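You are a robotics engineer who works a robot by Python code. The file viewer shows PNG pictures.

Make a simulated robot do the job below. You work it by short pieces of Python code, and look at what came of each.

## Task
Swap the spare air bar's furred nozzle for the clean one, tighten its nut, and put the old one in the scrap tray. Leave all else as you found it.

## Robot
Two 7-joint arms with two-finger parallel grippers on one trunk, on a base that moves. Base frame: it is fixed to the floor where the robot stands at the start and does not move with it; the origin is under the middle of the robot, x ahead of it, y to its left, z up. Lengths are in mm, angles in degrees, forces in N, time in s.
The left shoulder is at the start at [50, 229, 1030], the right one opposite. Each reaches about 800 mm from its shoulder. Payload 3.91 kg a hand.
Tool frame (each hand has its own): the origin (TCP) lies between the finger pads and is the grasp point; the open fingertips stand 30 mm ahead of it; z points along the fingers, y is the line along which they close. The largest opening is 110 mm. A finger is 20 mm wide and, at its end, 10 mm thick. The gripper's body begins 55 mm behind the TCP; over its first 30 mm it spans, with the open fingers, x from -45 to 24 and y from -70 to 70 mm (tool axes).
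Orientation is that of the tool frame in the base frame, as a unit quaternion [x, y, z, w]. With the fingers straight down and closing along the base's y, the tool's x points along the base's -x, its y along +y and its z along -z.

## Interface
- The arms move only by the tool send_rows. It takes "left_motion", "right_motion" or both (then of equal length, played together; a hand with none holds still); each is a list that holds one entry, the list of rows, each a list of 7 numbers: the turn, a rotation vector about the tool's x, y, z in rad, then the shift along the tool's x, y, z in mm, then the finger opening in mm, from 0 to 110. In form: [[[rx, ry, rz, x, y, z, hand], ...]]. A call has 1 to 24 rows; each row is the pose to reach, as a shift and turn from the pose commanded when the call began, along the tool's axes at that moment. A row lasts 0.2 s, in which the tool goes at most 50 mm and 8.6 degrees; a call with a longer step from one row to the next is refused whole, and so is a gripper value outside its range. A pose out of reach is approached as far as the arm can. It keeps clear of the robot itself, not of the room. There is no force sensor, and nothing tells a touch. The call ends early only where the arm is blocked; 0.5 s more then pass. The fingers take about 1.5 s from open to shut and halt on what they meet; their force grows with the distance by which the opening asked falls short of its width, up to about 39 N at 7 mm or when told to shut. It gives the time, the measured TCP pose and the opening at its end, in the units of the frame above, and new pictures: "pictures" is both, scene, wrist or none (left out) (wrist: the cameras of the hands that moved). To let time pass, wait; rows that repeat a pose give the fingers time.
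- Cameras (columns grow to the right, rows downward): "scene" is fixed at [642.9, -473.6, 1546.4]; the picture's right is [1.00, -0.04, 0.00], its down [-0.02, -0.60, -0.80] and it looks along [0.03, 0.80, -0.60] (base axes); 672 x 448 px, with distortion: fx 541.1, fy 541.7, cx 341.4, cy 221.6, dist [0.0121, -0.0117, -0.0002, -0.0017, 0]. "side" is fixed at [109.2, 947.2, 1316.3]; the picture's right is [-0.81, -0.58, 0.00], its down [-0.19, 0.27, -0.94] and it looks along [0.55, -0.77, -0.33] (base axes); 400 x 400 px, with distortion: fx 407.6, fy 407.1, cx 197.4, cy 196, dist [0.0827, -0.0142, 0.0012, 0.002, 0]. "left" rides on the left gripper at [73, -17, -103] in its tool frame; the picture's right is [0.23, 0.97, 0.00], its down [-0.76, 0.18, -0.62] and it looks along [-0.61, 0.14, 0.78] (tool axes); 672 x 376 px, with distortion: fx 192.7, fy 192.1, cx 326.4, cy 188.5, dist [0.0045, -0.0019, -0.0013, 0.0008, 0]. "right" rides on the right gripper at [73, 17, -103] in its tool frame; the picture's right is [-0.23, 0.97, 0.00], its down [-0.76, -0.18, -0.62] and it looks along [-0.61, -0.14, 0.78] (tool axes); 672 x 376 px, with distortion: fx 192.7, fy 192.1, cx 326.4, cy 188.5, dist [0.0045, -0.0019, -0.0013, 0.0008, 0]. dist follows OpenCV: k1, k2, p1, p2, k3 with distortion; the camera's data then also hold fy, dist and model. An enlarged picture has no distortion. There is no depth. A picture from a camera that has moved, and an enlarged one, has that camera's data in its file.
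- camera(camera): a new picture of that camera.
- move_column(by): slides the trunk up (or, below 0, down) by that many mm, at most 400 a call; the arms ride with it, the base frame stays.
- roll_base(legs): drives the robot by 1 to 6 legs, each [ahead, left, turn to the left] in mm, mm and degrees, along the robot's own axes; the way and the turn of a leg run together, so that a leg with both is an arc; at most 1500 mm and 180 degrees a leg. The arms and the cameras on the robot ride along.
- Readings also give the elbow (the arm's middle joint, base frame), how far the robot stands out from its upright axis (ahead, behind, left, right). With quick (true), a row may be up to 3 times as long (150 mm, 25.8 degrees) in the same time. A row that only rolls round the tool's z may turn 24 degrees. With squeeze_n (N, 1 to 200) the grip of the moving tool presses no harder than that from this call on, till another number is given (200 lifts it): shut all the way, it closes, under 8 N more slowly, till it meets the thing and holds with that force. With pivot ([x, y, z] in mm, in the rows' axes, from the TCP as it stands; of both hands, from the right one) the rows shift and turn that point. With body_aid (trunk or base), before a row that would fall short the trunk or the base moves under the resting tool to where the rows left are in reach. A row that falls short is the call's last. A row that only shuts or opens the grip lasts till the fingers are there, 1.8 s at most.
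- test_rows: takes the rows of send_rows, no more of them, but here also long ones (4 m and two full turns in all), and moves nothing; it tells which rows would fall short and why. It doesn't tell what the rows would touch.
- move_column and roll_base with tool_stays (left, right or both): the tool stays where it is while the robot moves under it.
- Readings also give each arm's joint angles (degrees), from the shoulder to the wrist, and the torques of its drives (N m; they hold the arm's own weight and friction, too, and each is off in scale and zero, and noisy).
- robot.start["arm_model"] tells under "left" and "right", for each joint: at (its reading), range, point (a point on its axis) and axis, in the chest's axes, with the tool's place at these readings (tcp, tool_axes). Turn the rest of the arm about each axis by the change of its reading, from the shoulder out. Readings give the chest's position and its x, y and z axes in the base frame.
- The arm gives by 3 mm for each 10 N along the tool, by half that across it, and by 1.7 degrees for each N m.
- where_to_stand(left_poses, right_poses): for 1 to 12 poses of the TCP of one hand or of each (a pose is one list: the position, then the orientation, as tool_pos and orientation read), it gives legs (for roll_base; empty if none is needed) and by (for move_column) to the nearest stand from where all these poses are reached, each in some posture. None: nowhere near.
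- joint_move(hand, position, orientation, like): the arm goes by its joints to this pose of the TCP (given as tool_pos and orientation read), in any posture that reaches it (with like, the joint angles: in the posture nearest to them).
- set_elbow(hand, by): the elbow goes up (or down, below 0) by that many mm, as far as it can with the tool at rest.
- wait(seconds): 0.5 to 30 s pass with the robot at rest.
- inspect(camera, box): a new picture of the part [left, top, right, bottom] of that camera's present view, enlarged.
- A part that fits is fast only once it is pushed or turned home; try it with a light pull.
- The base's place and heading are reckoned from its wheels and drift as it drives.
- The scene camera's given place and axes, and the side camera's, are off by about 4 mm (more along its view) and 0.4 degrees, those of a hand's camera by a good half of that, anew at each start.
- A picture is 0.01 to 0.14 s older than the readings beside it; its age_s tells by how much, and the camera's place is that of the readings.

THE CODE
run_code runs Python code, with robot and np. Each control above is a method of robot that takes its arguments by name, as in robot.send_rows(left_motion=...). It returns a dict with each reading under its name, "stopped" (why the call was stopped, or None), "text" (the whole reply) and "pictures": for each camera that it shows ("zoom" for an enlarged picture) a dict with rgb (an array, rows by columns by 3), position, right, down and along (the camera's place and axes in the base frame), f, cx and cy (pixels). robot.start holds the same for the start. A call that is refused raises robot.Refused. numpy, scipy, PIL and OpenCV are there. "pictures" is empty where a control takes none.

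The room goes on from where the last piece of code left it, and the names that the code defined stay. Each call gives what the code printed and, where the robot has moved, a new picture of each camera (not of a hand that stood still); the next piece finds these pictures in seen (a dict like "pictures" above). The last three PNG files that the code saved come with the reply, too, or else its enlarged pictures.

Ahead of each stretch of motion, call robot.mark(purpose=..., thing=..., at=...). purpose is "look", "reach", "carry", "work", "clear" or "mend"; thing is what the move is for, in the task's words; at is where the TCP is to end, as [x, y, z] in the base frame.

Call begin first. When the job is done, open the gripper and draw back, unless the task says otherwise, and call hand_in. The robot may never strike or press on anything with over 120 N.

Request:
begin()

```text
The code runs in /workdir/runs/start0.
time: 0.0
left_tool_pos: [415.1, 353.5, 1150.3]
left_orientation: [0.0, 1.0, 0.0, 0.001]
left_opening: 109.9
left_joint angles: [-18.9, 136.5, 38.2, 79.4, 132.3, -105.7, 19.1]
left_joint torques: [6.65, 9.26, 2.33, -2.13, 0.03, 0.03, 0.08]
left_elbow: [142.8, 432.3, 1247.9]
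right_tool_pos: [352.2, -19.4, 1074.7]
right_orientation: [-0.001, 1.0, 0.001, 0.0]
right_opening: 109.9
right_joint angles: [110.5, 15.6, -69.1, 96.6, -65.5, 112.3, -90.3]
right_joint torques: [10.54, 0.92, 5.47, -1.92, 0.07, 0.0, -0.02]
right_elbow: [333.6, -292.9, 1142.0]
trunk travel left (down, up): [-250.0, 253.0]
robot x, y, heading: [-0.8, 0.9, -0.0]
stands out: [460.0, 295.0, 505.0, 357.0]
chest position: [-0.6, 0.7, 1029.1]
chest axes: [[1.0, 0.0, 0.0], [0.0, 1.0, 0.0], [0.0, 0.0, 1.0]]
at 0 s; pictures: scene, right, left, side
```

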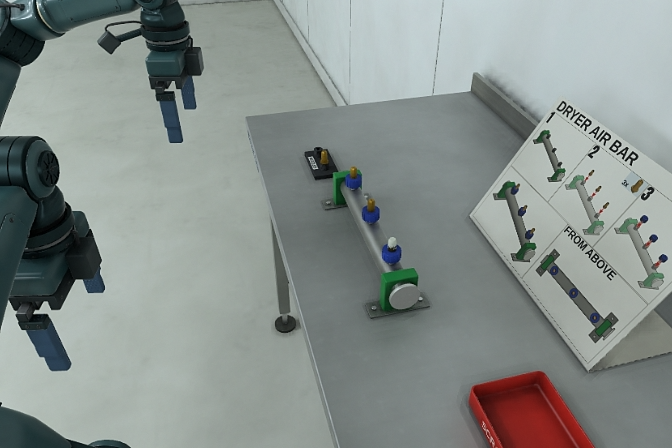

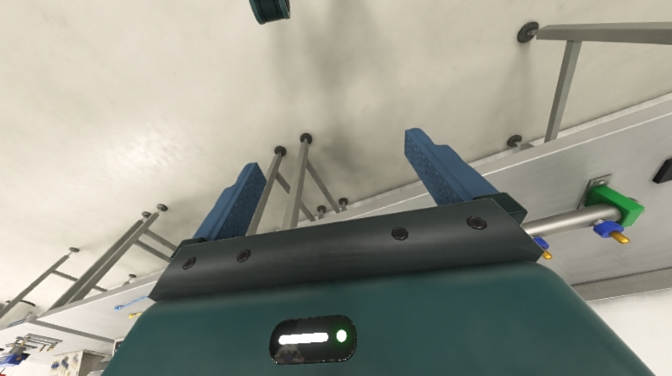

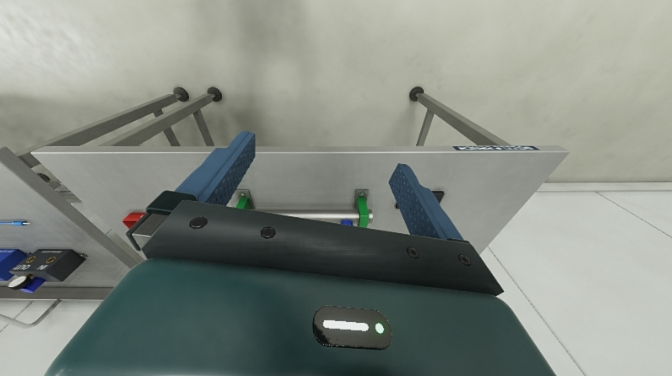

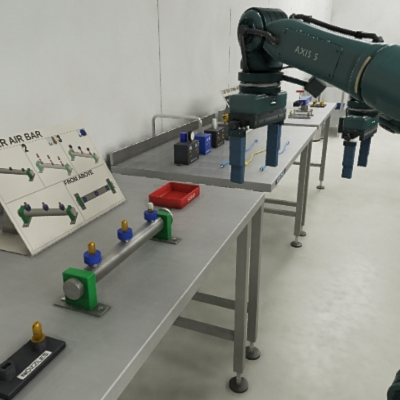

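```python
from PIL import Image
import json
def sv(r,name,key='zoom'):
    Image.fromarray(np.asarray(r['pictures'][key]['rgb']).astype(np.uint8)).save(name)
r=robot.inspect(camera='scene',box=[460,90,672,380]); sv(r,'a.png')
print(r['text'])
r=robot.inspect(camera='scene',box=[290,135,450,325]); sv(r,'b.png')
r=robot.inspect(camera='side',box=[0,190,200,400]); sv(r,'c.png')
print(robot.start.keys())
print(robot.start['arm_model'])
```

```text
1.55 times; it has an f, cx and cy of its own
dict_keys(['stopped', 'text', 'time', 'left_tool_pos', 'left_orientation', 'left_opening', 'left_joint angles', 'left_joint torques', 'left_elbow', 'right_tool_pos', 'right_orientation', 'right_opening', 'right_joint angles', 'right_joint torques', 'right_elbow', 'trunk travel left (down, up)', 'robot x, y, heading', 'stands out', 'chest position', 'chest axes', 'pictures', 'arm_model'])
{'left': {'at': [-18.92, 136.51, 38.21, 79.39, 132.27, -105.74, 19.1], 'range': [[-66.0, 170.0], [-23.0, 147.0], [-147.0, 147.0], [2.0, 144.0], [-164.0, 164.0], [-115.0, 115.0], [-172.0, 172.0]], 'point': [[50.0, 164.6, 0.0], [50.0, 229.0, 0.0], [71.9, 293.0, 63.8], [140.6, 433.4, 215.7], [229.2, 418.4, 254.7], [414.8, 354.2, 310.2], [414.8, 354.2, 255.2]], 'axis': [[0.0, -1.0, 0.0], [0.946, 0.0, -0.3242], [-0.2352, -0.6882, -0.6863], [0.4098, 0.5701, -0.7121], [-0.9096, 0.3144, -0.2717], [-0.3266, -0.9452, -0.0001], [-0.0005, 0.0, 1.0]], 'slides': [False, False, False, False, False, False, False], 'tcp': [414.9, 354.2, 120.2], 'tool_axes': [[-1.0, -0.0007, -0.0005], [-0.0007, 1.0, 0.0], [0.0005, 0.0, -1.0]]}, 'right': {'at': [110.5, 15.6, -69.11, 96.6, -65.5, 112.32, -90.34], 'range': [[-66.0, 170.0], [-23.0, 147.0], [-147.0, 147.0], [2.0, 144.0], [-164.0, 164.0], [-115.0, 115.0], [-172.0, 172.0]], 'point':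 [[50.0, -164.6, 0.0], [50.0, -229.0, 0.0], [133.9, -254.0, 31.4], [331.9, -294.4, 113.0], [350.6, -208.9, 157.2], [351.9, -20.2, 234.8], [351.9, -20.2, 179.8]], 'axis': [[0.0, -1.0, 0.0], [0.3503, 0.0, -0.9367], [0.9021, -0.269, 0.3374], [-0.4171, -0.3434, 0.8415], [0.0061, 0.9248, 0.3805], [-1.0, 0.0066, -0.0001], [0.0001, 0.0007, -1.0]], 'slides': [False, False, False, False, False, False, False], 'tcp': [351.9, -20.1, 44.8], 'tool_axes': [[-1.0, 0.0008, -0.0001], [0.0008, 1.0, 0.0007], [0.0001, 0.0007, -1.0]]}}
at 0 s; pictures: a.png, b.png, c.png
```

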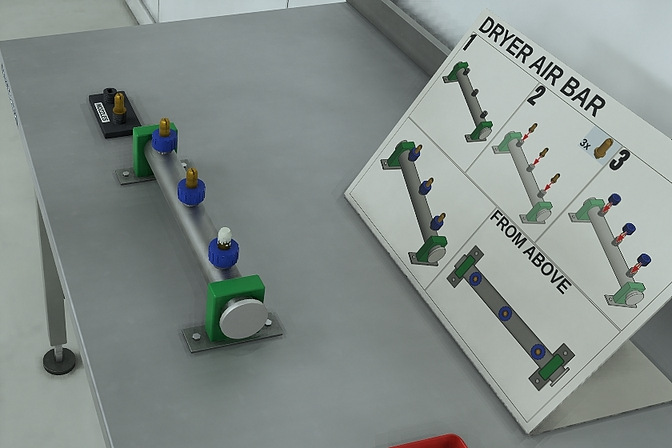

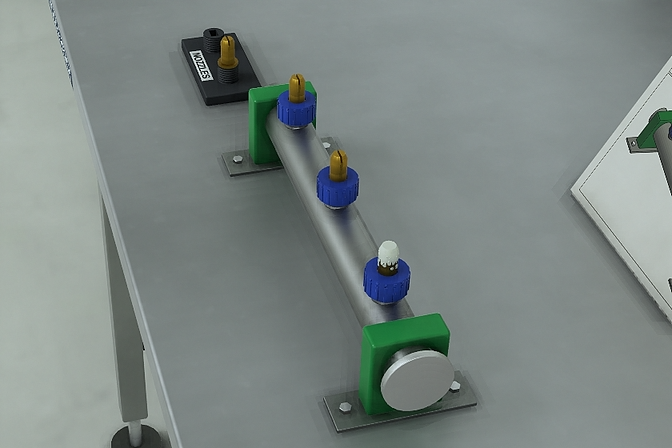

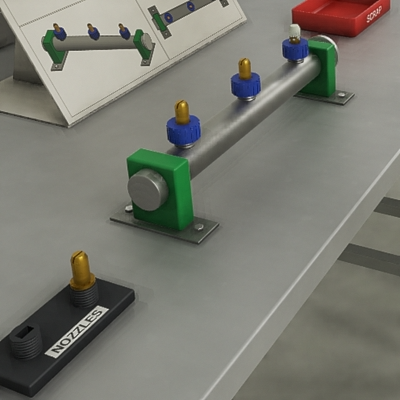

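```python
def zoom(cam,box,name,scale=1):
    r=robot.inspect(camera=cam,box=box); p=r['pictures']['zoom']
    im=Image.fromarray(np.asarray(p['rgb']).astype(np.uint8))
    if scale!=1: im=im.resize((int(im.width*scale),int(im.height*scale)),Image.LANCZOS)
    im.save(name); return p
zoom('scene',[555,140,672,250],'a.png',1.5)
zoom('scene',[525,215,635,350],'b.png',1.5)
zoom('scene',[595,180,672,300],'c.png',1.5)
```

```text
at 0 s; pictures: a.png, b.png, c.png
```

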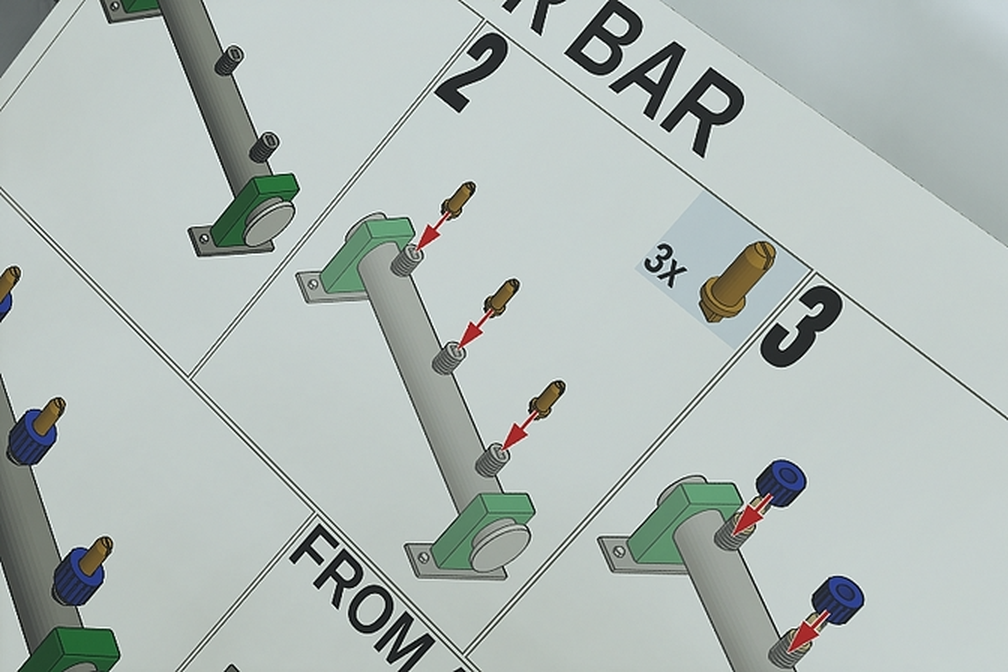

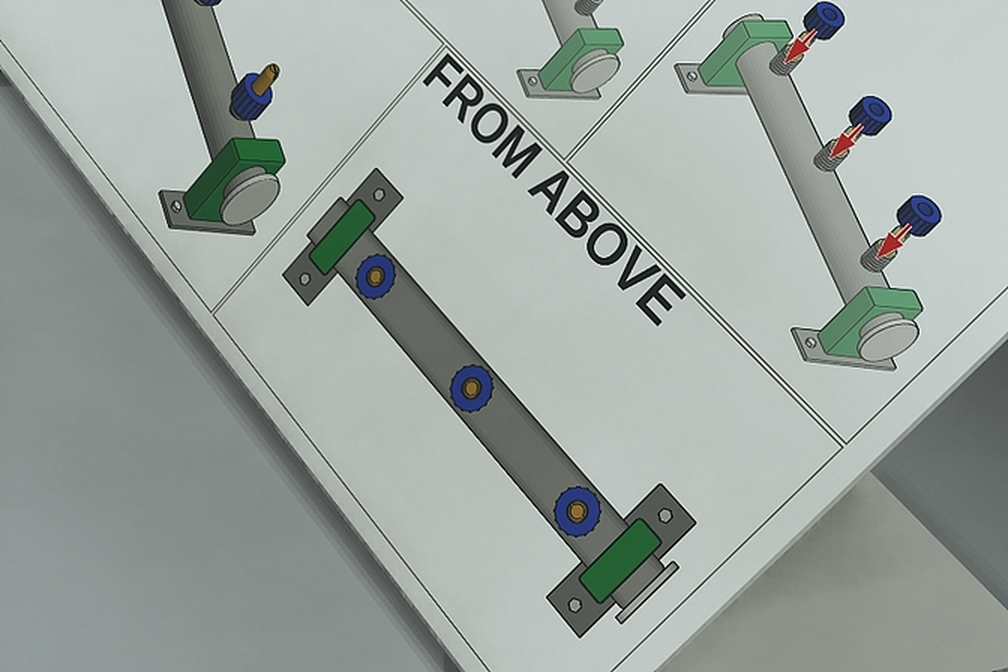

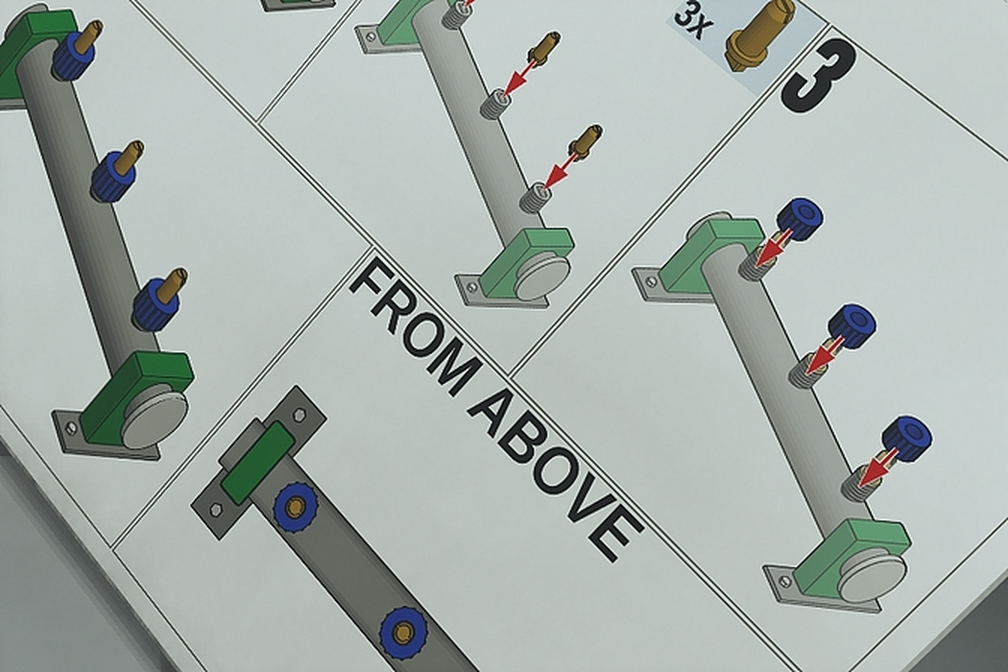

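```python
pa=zoom('scene',[352,225,432,280],'a.png',1.5)
pb=zoom('scene',[290,138,380,200],'b.png',1.5)
pc=zoom('side',[0,310,80,390],'c.png',2)
for p in (pa,pb,pc): print({k:v for k,v in p.items() if k!='rgb'}, p['rgb'].shape)
```

```text
{'position': array([ 642.9, -473.6, 1546.4]), 'right': array([ 0.9992, -0.0388,  0.    ]), 'down': array([-0.0234, -0.603 , -0.7974]), 'along': array([ 0.031 ,  0.7968, -0.6034]), 'f': 4411.3, 'cx': -76.8, 'cy': -27.8, 'age_s': 0.109} (448, 672, 3)
{'position': array([ 642.9, -473.6, 1546.4]), 'right': array([ 0.9992, -0.0388,  0.    ]), 'down': array([-0.0234, -0.603 , -0.7974]), 'along': array([ 0.031 ,  0.7968, -0.6034]), 'f': 3910.3, 'cx': 382.1, 'cy': 603.5, 'age_s': 0.109} (448, 672, 3)
{'position': array([ 109.2,  947.2, 1316.3]), 'right': array([-0.8136, -0.5814,  0.    ]), 'down': array([-0.192 ,  0.2687, -0.9439]), 'along': array([ 0.5488, -0.7679, -0.3303]), 'f': 2079.6, 'cx': 986.4, 'cy': -568.5, 'age_s': 0.061} (400, 400, 3)
at 0 s; pictures: a.png, b.png, c.png
```

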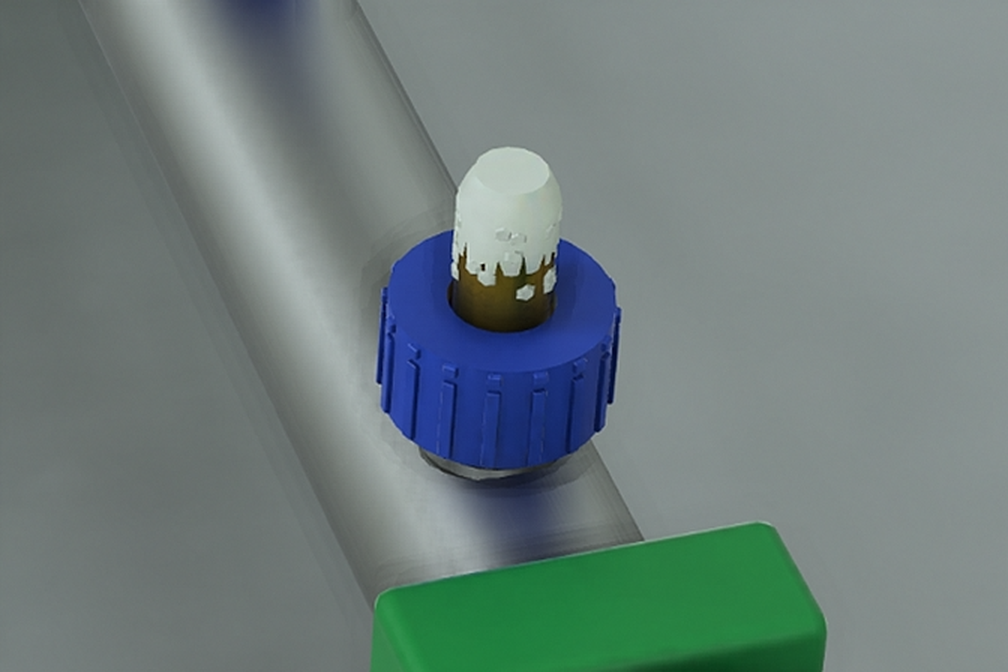

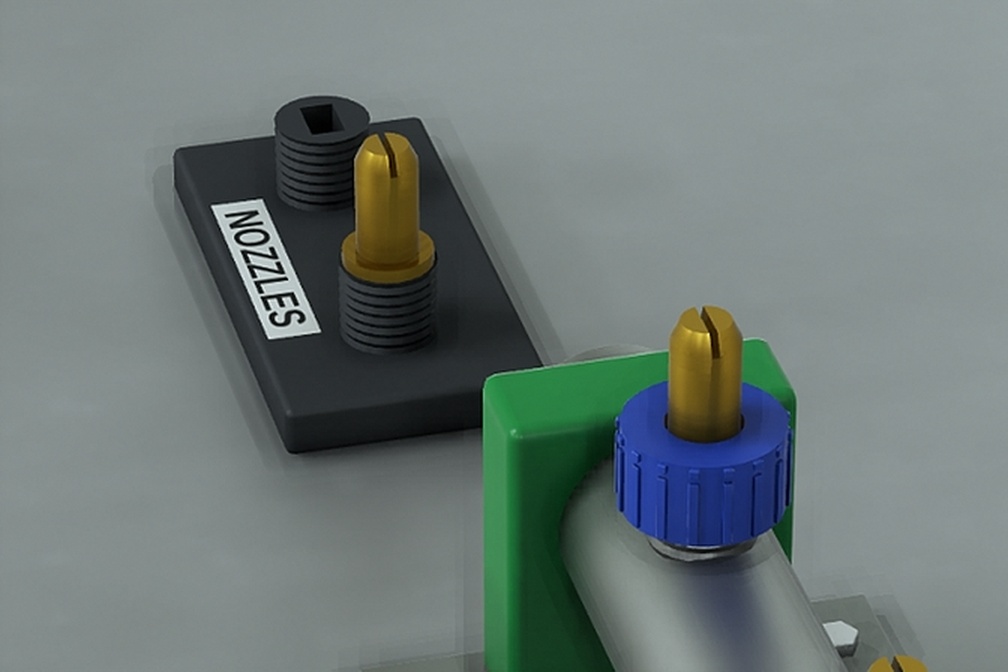

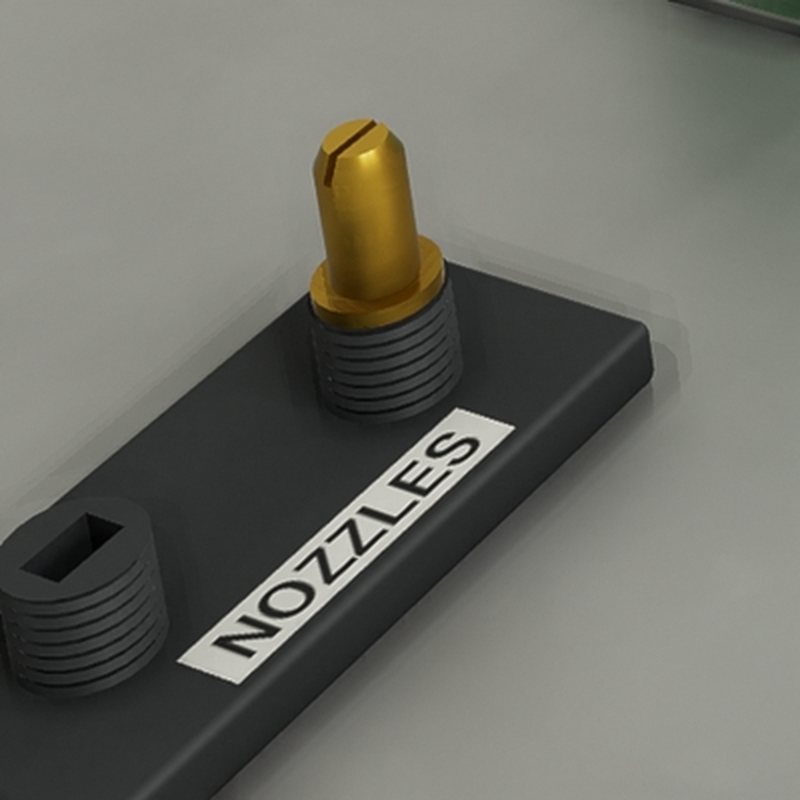

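```python
Z={}
Z['s_old']=zoom('side',[120,185,186,251],'a.png',2)
Z['s_far']=zoom('side',[55,225,135,305],'b.png',2)
Z['s_tray']=zoom('side',[135,165,215,245],'c.png',2)
Z['c_old']=pa; Z['c_new']=pb; Z['s_new']=pc
```

```text
at 0 s; pictures: a.png, b.png, c.png
```

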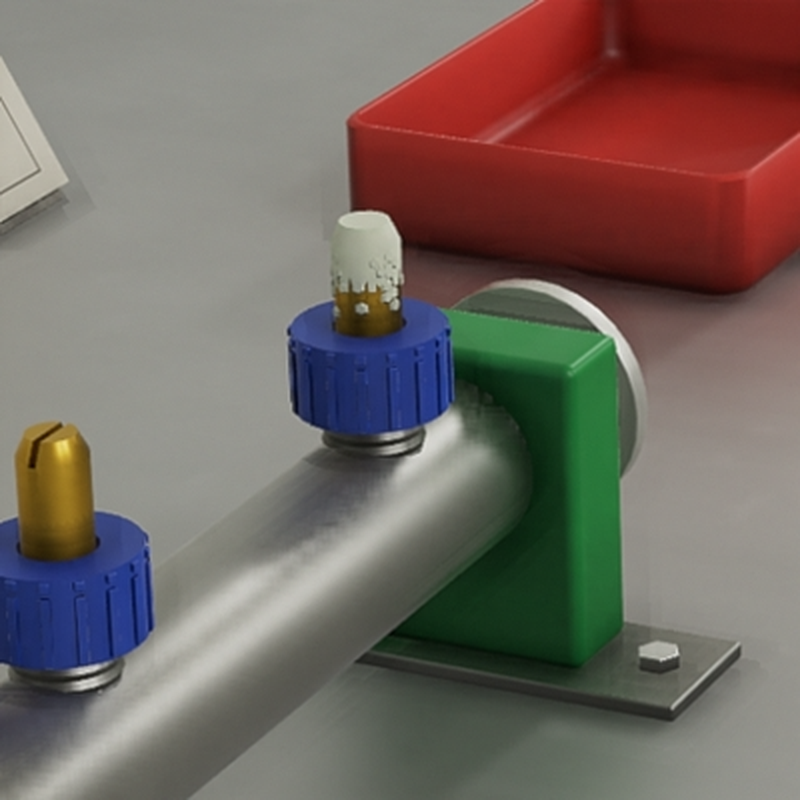

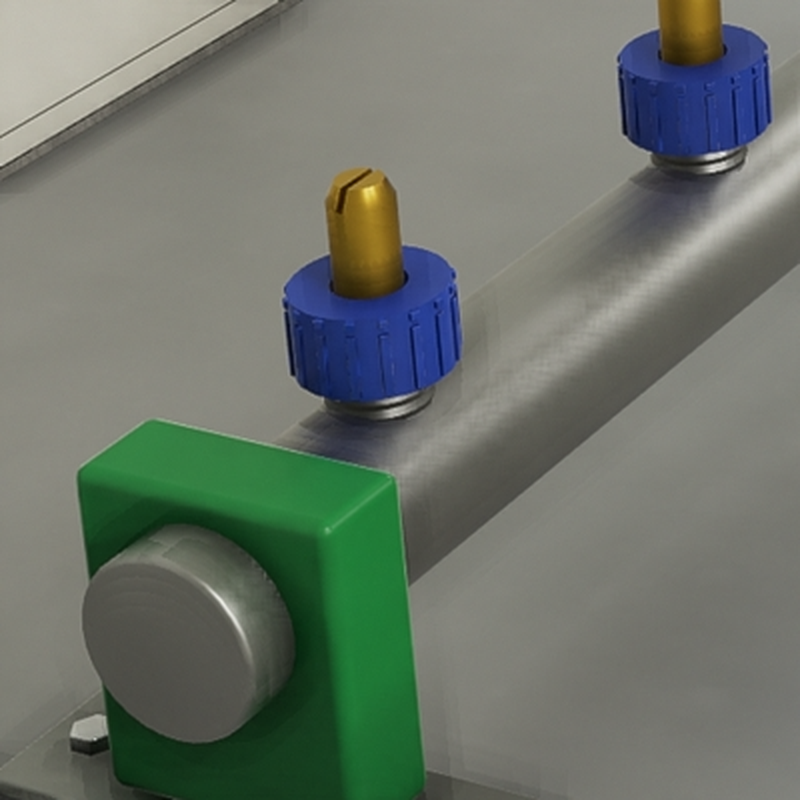

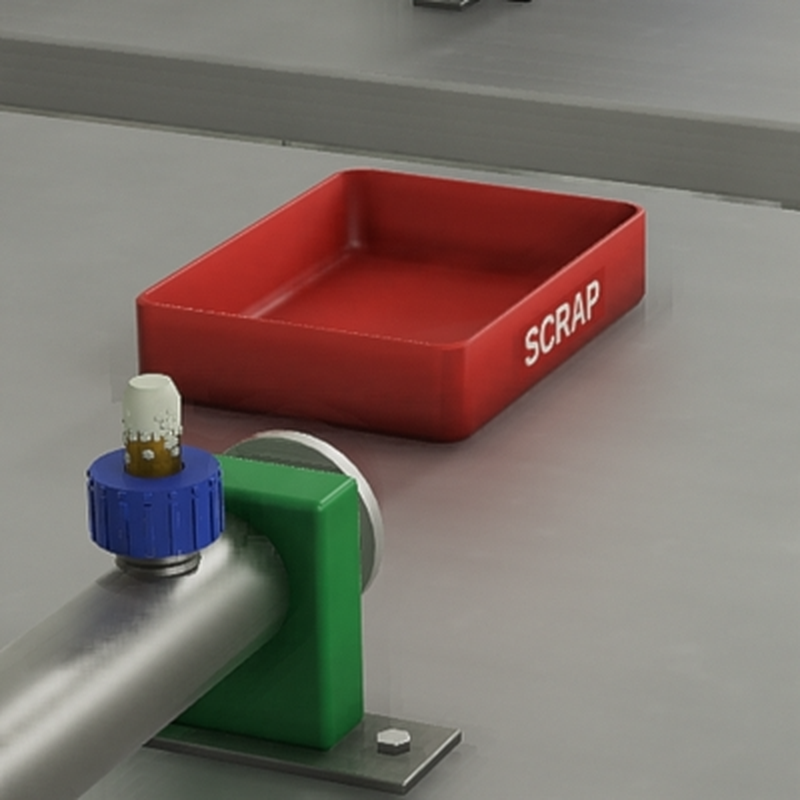

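```python
def ray(p,u,v,s=1):
    u=(u+0.5)/s-0.5; v=(v+0.5)/s-0.5
    d=p['along']+p['right']*(u-p['cx'])/p['f']+p['down']*(v-p['cy'])/p['f']
    return np.array(p['position'],float), d/np.linalg.norm(d)
def tri(*rays):
    A=np.zeros((3,3)); b=np.zeros(3)
    for o,d in rays:
        M=np.eye(3)-np.outer(d,d); A+=M; b+=M@o
    x=np.linalg.solve(A,b)
    return x,[round(float(np.linalg.norm(np.cross(x-o,d))),2) for o,d in rays]
def onz(r,z):
    o,d=r; return o+d*(z-o[2])/d[2]
def proj(p,X,s=1):
    q=np.asarray(X,float)-p['position']
    z=q@p['along']
    u=p['cx']+p['f']*(q@p['right'])/z; v=p['cy']+p['f']*(q@p['down'])/z
    return np.stack([(u+0.5)*s-0.5,(v+0.5)*s-0.5],-1)
np.set_printoptions(precision=2,suppress=True,linewidth=160)
print('old tip',tri(ray(Z['c_old'],512,170,1.5),ray(Z['s_old'],365,220,2)))
print('old nut top',tri(ray(Z['c_old'],502,299,1.5),ray(Z['s_old'],369,324,2)))
print('new tip',tri(ray(Z['c_new'],386,143,1.5),ray(Z['s_new'],354,137,2)))
print('far tip',tri(ray(Z['c_new'],707,318,1.5),ray(Z['s_far'],358,178,2)))
print('far nut top',tri(ray(Z['c_new'],705,423,1.5),ray(Z['s_far'],370,283,2)))
print('empty slot',tri(ray(Z['c_new'],322,119,1.5),ray(Z['s_new'],73,547,2)))
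print('holder corner top',tri(ray(Z['c_new'],286,415,1.5),ray(Z['s_new'],645,327,2)))
print('holder corner bot',tri(ray(Z['c_new'],290,452,1.5),ray(Z['s_new'],653,378,2)))
Z['c_tray']=zoom('scene',[455,355,605,448],'a.png',1.5)
Z['c_base']=zoom('scene',[355,255,445,325],'b.png',1.5)
Z['c_mid']=zoom('scene',[335,185,415,235],'c.png',1.5)
```

```text
old tip (array([758.18, 241.69, 964.85]), [0.29, 0.29])
old nut top (array([758.21, 241.48, 941.71]), [0.08, 0.08])
new tip (array([644.34, 643.94, 907.64]), [1.84, 1.84])
far tip (array([704.24, 475.71, 964.86]), [1.33, 1.33])
far nut top (array([704.14, 475.29, 941.72]), [1.31, 1.31])
empty slot (array([629.77, 705.59, 878.86]), [2.11, 2.11])
holder corner top (array([621.54, 611.09, 859.82]), [1.22, 1.22])
holder corner bot (array([621.74, 611.14, 849.82]), [1.74, 1.74])
at 0 s; pictures: a.png, b.png, c.png
```

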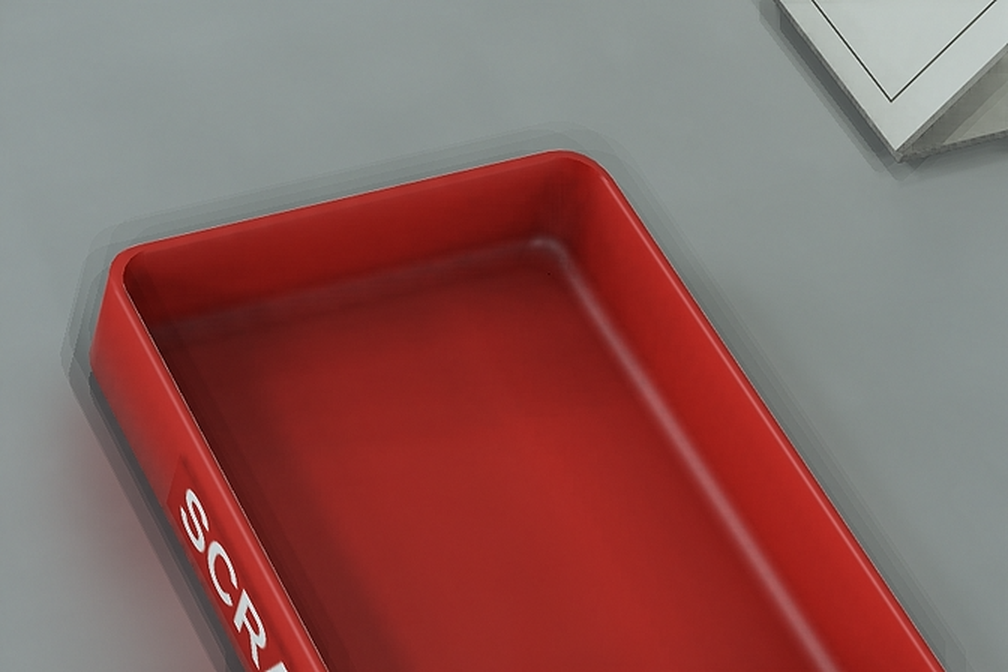

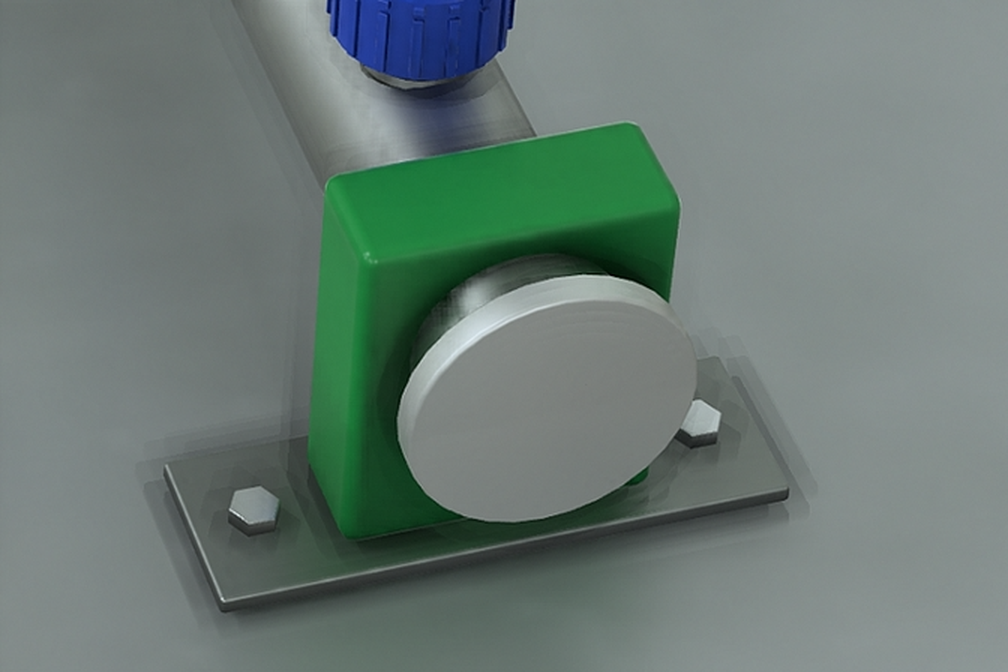

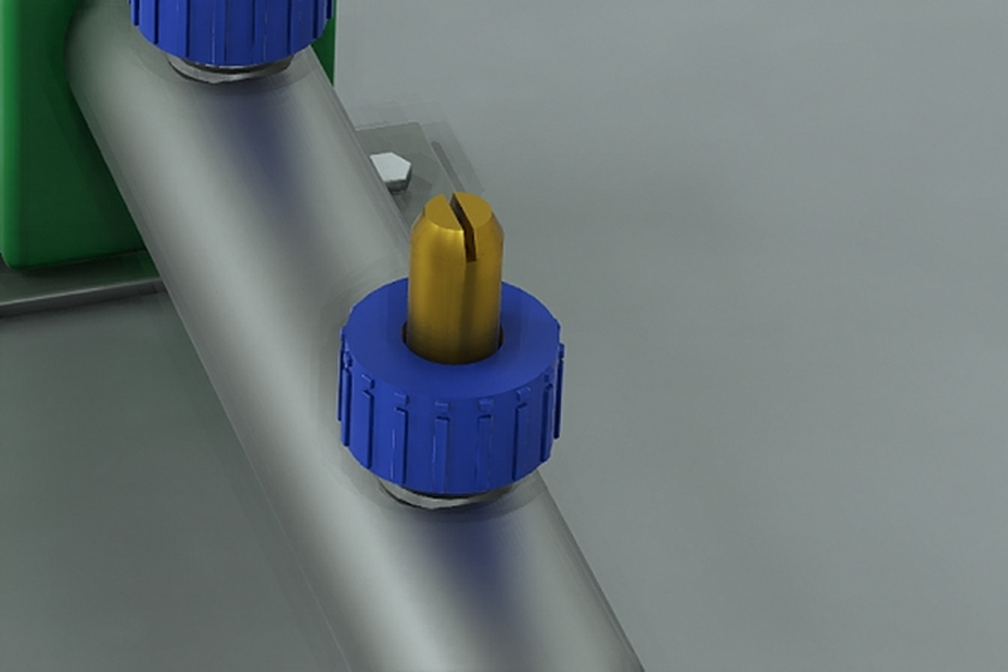

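```python
print('mid tip',tri(ray(Z['c_mid'],458,212,1.5),ray(Z['s_old'],52,432,2)))
print('bolt',tri(ray(Z['c_base'],254,505,1.5),ray(Z['s_old'],659,650,2)))
print('plate corner',tri(ray(Z['c_base'],165,466,1.5),ray(Z['s_old'],672,711,2)))
print('green corner near',tri(ray(Z['c_base'],331,181,1.5),ray(Z['s_old'],571,369,2)))
print('green corner 2',tri(ray(Z['c_base'],369,257,1.5),ray(Z['s_old'],613,339,2)))
print('green 3', onz(ray(Z['c_base'],636,124,1.5),917), onz(ray(Z['c_base'],679,200,1.5),917))
print('tray corner',tri(ray(Z['c_tray'],118,256,1.5),ray(Z['s_tray'],455,347,2)))
print('tray corner2',tri(ray(Z['c_tray'],582,155,1.5),ray(Z['s_tray'],140,299,2)))
for uv in [(345,171),(643,207)]: print(onz(ray(Z['s_tray'],*uv,2),880))
def wid(p,X,px,s): return px/s/p['f']*((np.array(X)-p['position'])@p['along'])
print('nut d',wid(Z['c_old'],[758,241,935],243,1.5), wid(Z['s_old'],[758,241,935],167,2))
print('nozzle d',wid(Z['c_mid'],[731,358,950],93,1.5),wid(Z['c_new'],[644,644,895],64,1.5),'flange',wid(Z['c_new'],[644,644,880],93,1.5),'stub',wid(Z['c_new'],[644,644,875],98,1.5), 'old', wid(Z['c_old'],[758,241,955],108,1.5),'hole',wid(Z['c_old'],[758,241,941],108,1.5))
# nut bottom
for z in (918,920,922,924):
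    print(z, proj(Z['s_old'],np.array([758.2,241.5,z])-17*np.array([.68,-.73,0]),2))
for z in (878,880,882,884): print(z,proj(Z['s_new'],[644.3,644,z],2), proj(Z['c_new'],[644.3,644,z],1.5))
print('card corners', [onz(ray(robot.start['pictures']['scene'],*uv),850) for uv in [(470,216),(589,371)]])
print('table edge',[onz(ray(robot.start['pictures']['scene'],*uv),850) for uv in [(247,117),(338,447),(471,92)]])
```

```text
mid tip (array([731.1 , 358.51, 964.51]), [0.77, 0.77])
bolt (array([725.98, 187.9 , 855.63]), [0.3, 0.3])
plate corner (array([710.88, 202.62, 851.13]), [0.22, 0.22])
green corner near (array([738.11, 200.85, 922.92]), [0.12, 0.12])
green corner 2 (array([742.65, 181.46, 922.57]), [0.1, 0.1])
green 3 [795.33 220.06 917.  ] [800.02 199.81 917.  ]
tray corner (array([851.47,  -0.33, 883.36]), [0.03, 0.03])
tray corner2 (array([961.39,  22.95, 883.04]), [1.02, 1.02])
[1003.78 -132.23  880.  ]
[ 892.37 -159.99  880.  ]
nut d 34.58948216625485 34.6227989049913
nozzle d 13.991833383961788 14.005732306984115 flange 20.495588440784594 stub 21.64790986539822 old 15.176132677442022 hole 15.314012032734114
918 [374.6  461.79]
920 [374.23 452.8 ]
922 [373.87 443.79]
924 [373.5  434.78]
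878 [368.03 285.52] [383.16 266.47]
880 [366.45 275.21] [382.99 258.64]
882 [364.87 264.88] [382.81 250.79]
884 [363.28 254.54] [382.63 242.93]
card corners [array([957.33, 455.27, 850.  ]), array([1050.27,   44.37,  850.  ])]
table edge [array([427.75, 952.72, 850.  ]), array([654.05, -67.28, 850.  ]), array([1108.83, 1100.06,  850.  ])]
at 0 s; pictures: none, as the robot has not moved
```

```python
from scipy.spatial.transform import Rotation as Rot
def Rdown(yaw):
    return Rot.from_euler('z',yaw,degrees=True)*Rot.from_quat([0,1,0,0])
def pose(p,yaw): return [float(x) for x in p]+[float(x) for x in Rdown(yaw).as_quat()]
OLD=np.array([758.2,241.6]); NEW=np.array([644.3,644.0]); TRAY=np.array([915,-45.])
r=robot.where_to_stand(left_poses=[pose([*OLD,975],13),pose([*OLD,1030],13),pose([*NEW,918],13),pose([*TRAY,920],-20)],right_poses=[pose([*OLD,956],13),pose([*OLD,1020],13),pose([*OLD,956],133),pose([*OLD,956],-107)])
print(r['text'])
r=robot.where_to_stand(left_poses=[pose([*OLD,975],13),pose([*OLD,1030],13),pose([*NEW,918],13)],right_poses=[pose([*TRAY,920],13),pose([*OLD,956],13),pose([*OLD,1020],13),pose([*OLD,956],133),pose([*OLD,956],-107)])
print(r['text'])
S=robot.start['pictures']
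print('leg',onz(ray(S['scene'],285,324),10), onz(ray(S['side'],238,385),10),onz(ray(S['side'],253,352),10))
print('wheel',onz(ray(S['right'],270,22),60))
print(onz(ray(S['right'],280,150),10),onz(ray(S['right'],306,138),10),onz(ray(S['right'],528,32),10))
zoom('scene',[0,330,180,448],'a.png',1)
zoom('side',[200,200,400,400],'b.png',2)
zoom('right',[150,0,450,170],'c.png',1.5)
```

```text
legs: [[450.0, 75.0, 0.0]]
by: 100.0
legs: [[375.0, 150.0, 0.0]]
by: 100.0
leg [484.89 925.16  10.  ] [ 753.41 -245.55   10.  ] [ 797.4  -458.86   10.  ]
wheel [ 178.13 -234.28   60.  ]
[ 792.85 -442.45   10.  ] [ 751.16 -248.4    10.  ] [483.83 922.54  10.  ]
at 0 s; pictures: scene, side, a.png, b.png, c.png
```

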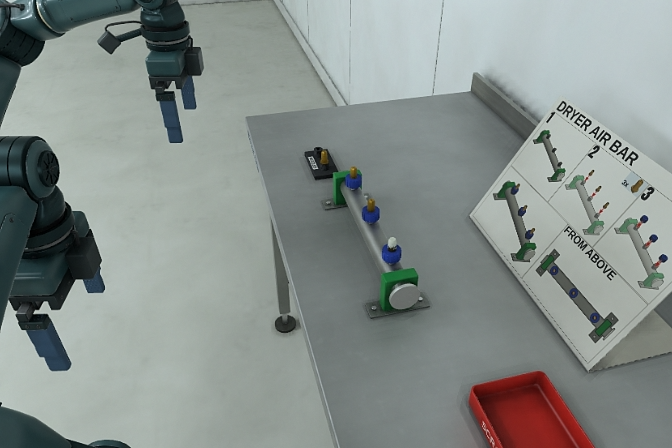

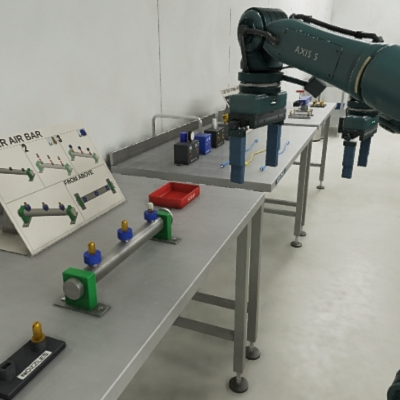

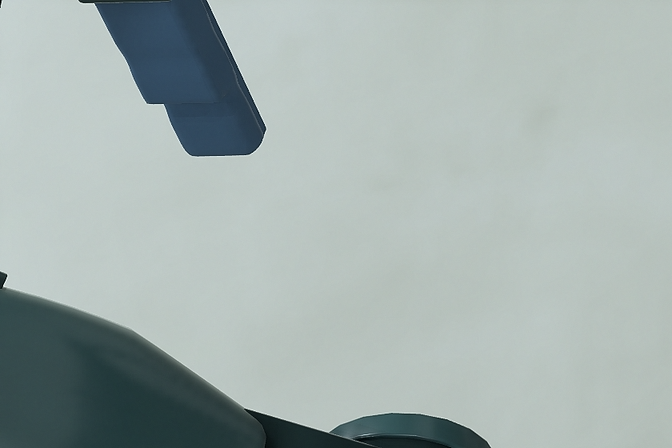

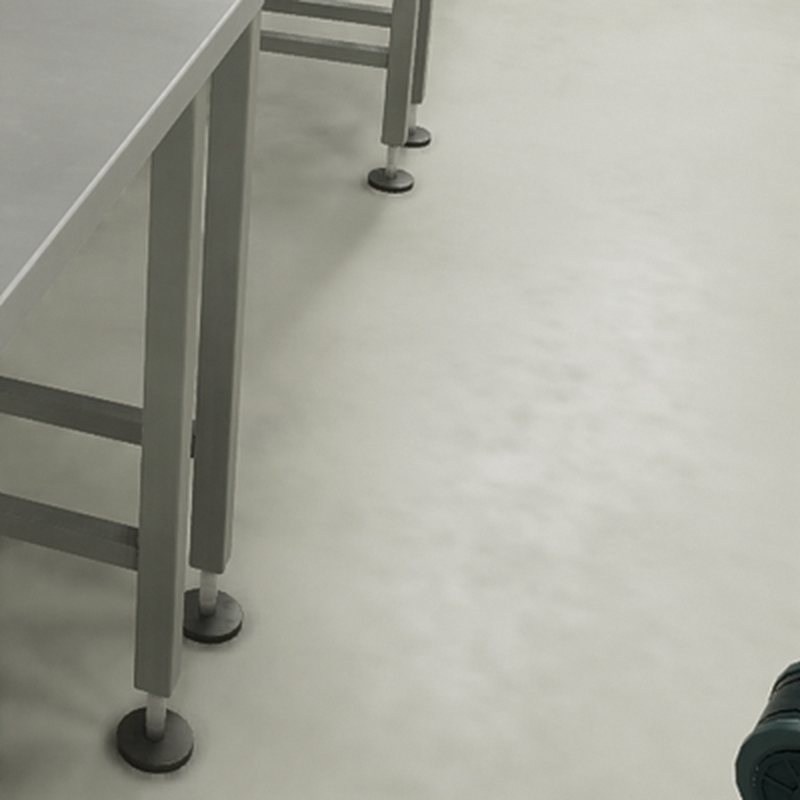

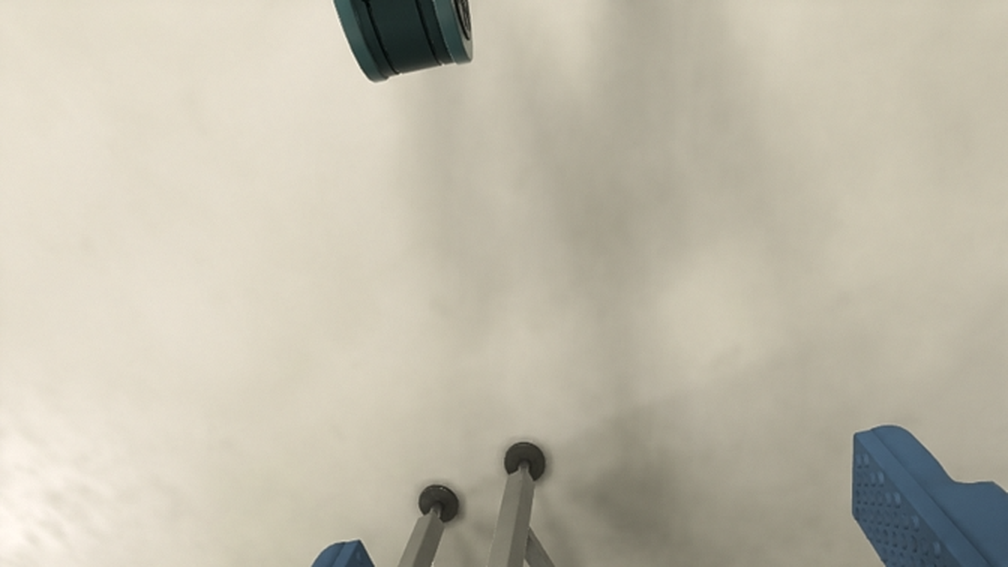

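```python
from scipy.optimize import least_squares
AM=robot.start['arm_model']
def fk(h,q):
    m=AM[h]; R=np.eye(3); t=np.zeros(3); pts=[]
    for i in range(7):
        a=np.array(m['axis'][i]); a=a/np.linalg.norm(a); p=np.array(m['point'][i])
        pts.append(R@p+t)
        Ri=Rot.from_rotvec(a*np.radians(q[i]-m['at'][i])).as_matrix()
        t=R@(p-Ri@p)+t; R=R@Ri
    T=np.array(m['tool_axes']).T
    return R@np.array(m['tcp'])+t, R@T, pts
for h in ('left','right'):
    P=np.array(AM[h]['point']); print(h,np.linalg.norm(P[3]-P[1]),np.linalg.norm(P[5]-P[3]))
def ik(h,p,R,stand,q0,w=0.02):
    x,y,hd,z=stand
    Rb=Rot.from_euler('z',hd,degrees=True)
    pl=Rb.inv().apply(np.array(p)-[x,y,z]); Rl=(Rb.inv()*R).as_matrix()
    rg=np.array(AM[h]['range'])
    def f(q):
        a,b,_=fk(h,q)
        return np.r_[a-pl,Rot.from_matrix(b@Rl.T).as_rotvec()*300,w*(q[:6]-np.array(q0)[:6])]
    s=least_squares(f,np.clip(q0,rg[:,0]+1,rg[:,1]-1),bounds=(rg[:,0],rg[:,1]))
    e=np.linalg.norm(s.fun[:6]); el=Rb.apply(fk(h,s.x)[2][3])+[x,y,z]
    return s.x,e,el
U=np.array([np.cos(np.radians(13)),np.sin(np.radians(13))]); V=np.array([-U[1],U[0]])
for (u,v,hd,z) in [(350,-60,13,1030),(350,-60,13,1100),(360,-80,5,1100),(360,-60,0,1100)]:
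    b=u*U+v*V; st=(b[0],b[1],hd,z); print('stand',np.round(st))
    for nm,h,p,R in [('nut','right',[*OLD,956],Rdown(13)),('nut up','right',[*OLD,1020],Rdown(13)),('old','left',[*OLD,978],Rdown(13)),('new','left',[*NEW,920],Rdown(13)),('tray','left',[895,-25,915],Rdown(-25)),('tray tilt','left',[895,-25,915],Rdown(-25)*Rot.from_euler('y',-20,degrees=True))]:
        q,e,el=ik(h,p,R,st,AM[h]['at']); print('  ',nm,np.round(q),round(e,1),np.round(el))
print((Rdown(-25)*Rot.from_euler('y',-20,degrees=True)).apply([0,0,1]))
```

```text
left 310.66736230251155 300.646852636112
right 310.6666541487837 300.7006484861647
stand [ 355.   20.   13. 1030.]
   nut [ 102.  -10.  -84.   63.  -81.   99. -106.] 0.0 [ 725.  -53. 1097.]
   nut up [ 109.  -13.  -81.   55.  -77.  104. -109.] 0.0 [ 709.  -44. 1131.]
   old [-60. 147.  76.  98. 115. -90.  62.] 0.0 [ 548.  457. 1161.]
   new [-28. 112.  20.  80. 111. -85.  -2.] 0.0 [ 360.  549. 1130.]
   tray [-66. 147.  76. 108. 107. -61.  34.] 247.3 [ 560.  459. 1136.]
   tray tilt [-66. 147.  75. 112.  93. -49.  42.] 206.7 [ 560.  459. 1135.]
stand [ 355.   20.   13. 1100.]
   nut [  95.   -9.  -88.   67.  -85.   93. -104.] 0.0 [ 734.  -58. 1129.]
   nut up [ 102.  -10.  -84.   63.  -81.   98. -105.] 0.0 [ 726.  -54. 1163.]
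   old [-63. 147.  69. 103. 111. -80.  64.] 0.0 [ 556.  459. 1214.]
   new [-36. 110.  19.  82. 109. -75.  -1.] 0.0 [ 366.  554. 1181.]
   tray [-66. 147.  69. 111. 105. -54.  35.] 256.6 [ 561.  460. 1203.]
   tray tilt [-66. 147.  67. 114.  89. -42.  44.] 219.4 [ 561.  460. 1203.]
stand [ 369.    3.    5. 1100.]
   nut [  97.  -23.  -90.   55.  -83.   91. -110.] 3.7 [ 701.  -58. 1135.]
   nut up [ 107.  -23.  -90.   52.  -74.   94. -112.] 7.1 [ 691.  -59. 1181.]
   old [-42. 140.  43. 114. 120. -67.  61.] 0.0 [ 557.  439. 1274.]
   new [-34.  81.  44.  85.  82. -99.  -3.] 0.0 [ 365.  542. 1064.]
   tray [-66. 147.  67. 107. 106. -59.  38.] 186.0 [ 634.  410. 1203.]
   tray tilt [-66. 147.  65. 111.  88. -47.  49.] 149.0 [ 634.  410. 1202.]
stand [ 364.   23.    0. 1100.]
   nut [  98.  -23.  -90.   58.  -83.   90. -112.] 13.2 [ 689.  -67. 1137.]
   nut up [ 108.  -23.  -90.   56.  -73.   92. -114.] 16.1 [ 679.  -67. 1185.]
   old [-40. 136.  41. 118. 118. -68.  66.] 0.0 [ 574.  456. 1270.]
   new [ -41.   72.   59.   91.   76. -106.   -2.] 0.0 [ 369.  551. 1032.]
   tray [-66. 147.  66. 105. 106. -60.  41.] 169.6 [ 664.  405. 1202.]
   tray tilt [-66. 147.  64. 110.  88. -48.  52.] 133.7 [ 664.  405. 1202.]
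[ 0.31 -0.14 -0.94]
at 0 s; pictures: none, as the robot has not moved
```

```python
def tp(p,R,st):
    x,y,hd,z=st; Rb=Rot.from_euler('z',hd,degrees=True)
    pl=Rb.inv().apply(np.array(p,float)-[x,y,z-1029.1]); return [float(a) for a in pl]+[float(a) for a in (Rb.inv()*R).as_quat()]
Ry=lambda a: Rot.from_euler('y',a,degrees=True)
qL0=[95,10,75,70,80,95,100]
for (u,v,hd,z) in [(350,-60,13,1030),(350,-100,13,1030),(350,-100,13,1100),(360,-80,13,1100),(360,-80,20,1100),(360,-100,8,1100)]:
    b=u*U+v*V; st=(b[0],b[1],hd,z); print('stand',u,v,np.round(st))
    L=[];Rr=[]
    for nm,h,p,R in [('nut','right',[*OLD,956],Rdown(13)),('nut up','right',[*OLD,1020],Rdown(13)),('old','left',[*OLD,978],Rdown(13)),('new','left',[*NEW,920],Rdown(13)),('tray tilt','left',[895,-20,915],Rdown(-25)*Ry(-20))]:
        q,e,el=ik(h,p,R,st,AM[h]['at'] if h=='right' else [95,10,-75,70,-80,95,0]); print('  ',nm,np.round(q),round(e,1),np.round(el))
        (L if h=='left' else Rr).append(tp(p,R,st))
    print('   ',robot.where_to_stand(left_poses=L,right_poses=Rr)['text'].replace('\n',' '))
```

```text
stand 350 -60 [ 355.   20.   13. 1030.]
   nut [ 102.  -10.  -84.   63.  -81.   99. -106.] 0.0 [ 725.  -53. 1097.]
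   nut up [ 109.  -13.  -81.   55.  -77.  104. -109.] 0.0 [ 709.  -44. 1131.]
   old [  99.   33.  -76.   98.  -80.  107. -112.] 0.0 [ 577.  463. 1076.]
   new [ 103.   80.  -91.   85.  -90.  102. -172.] 23.1 [ 355.  565. 1047.]
   tray tilt [  96.  -10.  -85.   60.  -98.   79. -147.] 0.0 [ 661.  250. 1061.]
    legs: [[75.0, 0.0, 0.0]] by: 100.0
stand 350 -100 [ 364.  -19.   13. 1030.]
   nut [ 103.  -19.  -85.   51.  -81.   99. -109.] 0.0 [ 708.  -51. 1098.]
   nut up [ 111.  -22.  -82.   41.  -77.  104. -113.] 0.0 [ 687.  -40. 1131.]
   old [  98.   39.  -76.  100.  -80.  108. -116.] 0.0 [ 562.  448. 1072.]
   new [ 116.   80. -106.   83.  -90.   99. -172.] 49.7 [ 357.  525. 1056.]
   tray tilt [  95.   -2.  -84.   70.  -99.   80. -145.] 0.0 [ 668.  254. 1057.]
    legs: [[150.0, 0.0, 0.0]] by: 100.0
stand 350 -100 [ 364.  -19.   13. 1100.]
   nut [  96.  -18.  -89.   56.  -85.   93. -107.] 0.0 [ 719.  -56. 1131.]
   nut up [ 103.  -19.  -85.   51.  -81.   98. -109.] 0.0 [ 709.  -52. 1165.]
   old [  92.   42.  -80.  105.  -86.  101. -116.] 0.0 [ 556.  457. 1112.]
   new [ 114.   81. -116.   84.  -90.   87. -172.] 46.5 [ 354.  526. 1118.]
   tray tilt [  88.   -2.  -89.   71. -104.   75. -144.] 0.0 [ 668.  257. 1090.]
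    legs: [[150.0, 75.0, 0.0]] by: 0.0
stand 360 -80 [ 369.    3.   13. 1100.]
   nut [  96.  -12.  -88.   65.  -85.   93. -103.] 0.0 [ 739.  -58. 1130.]
   nut up [ 102.  -13.  -84.   61.  -81.   98. -105.] 0.0 [ 731.  -54. 1165.]
   old [  92.   39.  -80.  106.  -85.  100. -112.] 0.0 [ 571.  470. 1113.]
   new [ 110.   83. -111.   87.  -90.   89. -172.] 32.6 [ 352.  547. 1113.]
   tray tilt [  88.   -5.  -89.   70. -104.   74. -142.] 0.0 [ 676.  262. 1092.]
    legs: [[75.0, 0.0, 0.0]] by: 100.0
stand 360 -80 [ 369.    3.   20. 1100.]
   nut [ 95.  -3. -88.  74. -86.  93. -97.] 0.0 [ 772.  -58. 1127.]
   nut up [101.  -4. -84.  70. -81.  99. -98.] 0.0 [ 765.  -55. 1161.]
   old [  93.   29.  -81.   99.  -86.  100. -117.] 0.0 [ 555.  457. 1117.]
   new [  98.   71.  -99.   82.  -90.   88. -172.] 33.9 [ 350.  545. 1113.]
   tray tilt [  89.  -15.  -89.   60. -102.   73. -148.] 0.0 [ 648.  242. 1093.]
    legs: [[150.0, 0.0, 0.0]] by: 0.0
stand 360 -100 [ 373.  -16.    8. 1100.]
   nut [  97.  -23.  -90.   53.  -83.   91. -109.] 4.3 [ 708.  -60. 1134.]
   nut up [ 107.  -23.  -90.   51.  -74.   94. -110.] 7.9 [ 699.  -61. 1180.]
   old [  91.   50.  -79.  112.  -85.  101. -112.] 0.0 [ 572.  470. 1109.]
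   new [  27.   94.  -29.   89.  -90.   87. -172.] 46.7 [ 357.  526. 1119.]
   tray tilt [  88.    6.  -88.   80. -106.   76. -137.] 0.0 [ 696.  274. 1089.]
    legs: [[75.0, 75.0, 0.0]] by: 0.0
at 0 s; pictures: scene, side
```

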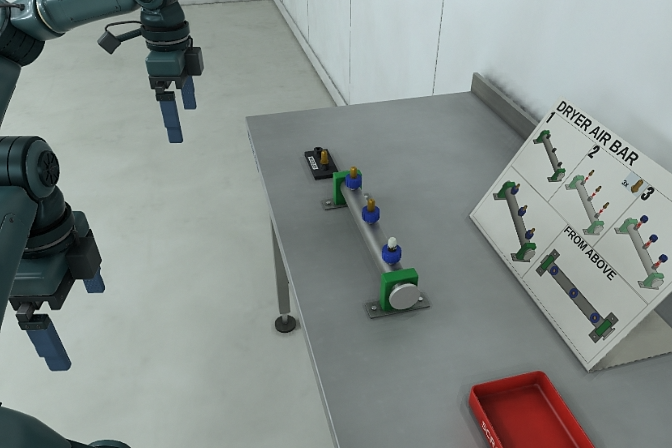

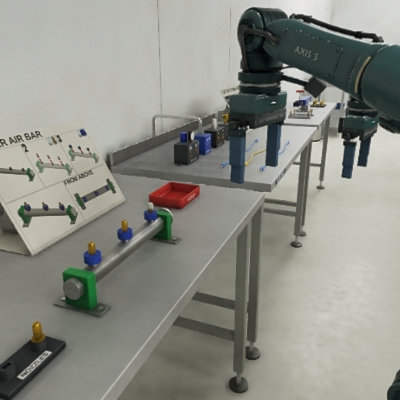

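```python
for (u,v,hd,z) in [(360,-60,13,1100),(360,-20,13,1100),(360,60,13,1100),(400,-60,13,1100)]:
    b=u*U+v*V; st=(b[0],b[1],hd,z); print('stand',u,v,np.round(st))
    for nm,h,p,R in [('nut','right',[*OLD,956],Rdown(13)),('nut up','right',[*OLD,1020],Rdown(13)),('old','left',[*OLD,978],Rdown(13)),('new','left',[*NEW,920],Rdown(13)),('tray tilt','left',[895,-20,915],Rdown(-25)*Ry(-20)),('tray tilt35','left',[895,-20,915],Rdown(-25)*Ry(-35)),('tray R','right',[915,-50,915],Rdown(13))]:
        t=robot.where_to_stand(**{h+'_poses':[tp(p,R,st)]})['text'].replace('\n',' ')
        print('   ',nm,t)
```

```text
stand 360 -60 [ 364.   23.   13. 1100.]
    nut legs: [[75.0, 0.0, 0.0]] by: 0.0
    nut up legs: [[75.0, 0.0, 0.0]] by: 0.0
    old legs: [] by: 0.0
    new legs: [] by: 0.0
    tray tilt legs: [[75.0, 0.0, 0.0]] by: 0.0
    tray tilt35 legs: [] by: 0.0
    tray R legs: [] by: 0.0
stand 360 -20 [ 355.   61.   13. 1100.]
    nut legs: [[0.0, 75.0, 0.0]] by: 0.0
    nut up legs: [[0.0, 75.0, 0.0]] by: 0.0
    old legs: [] by: 0.0
    new legs: [] by: 0.0
    tray tilt legs: [[150.0, 0.0, 0.0]] by: 0.0
    tray tilt35 legs: [[0.0, -75.0, 0.0]] by: 0.0
    tray R legs: [] by: 0.0
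stand 360 60 [ 337.  139.   13. 1100.]
    nut legs: [] by: 0.0
    nut up legs: [] by: 0.0
    old legs: [] by: 0.0
    new legs: [] by: 0.0
    tray tilt legs: [[150.0, -75.0, 0.0]] by: 0.0
    tray tilt35 legs: [[75.0, -75.0, 0.0]] by: 0.0
    tray R legs: [] by: 0.0
stand 400 -60 [ 403.   32.   13. 1100.]
    nut legs: [] by: 0.0
    nut up legs: [[75.0, 0.0, 0.0]] by: 0.0
    old legs: [] by: 0.0
    new legs: [] by: 0.0
    tray tilt legs: [[0.0, -75.0, 0.0]] by: 0.0
    tray tilt35 legs: [] by: 0.0
    tray R legs: [] by: 0.0
at 0 s; pictures: scene, side
```

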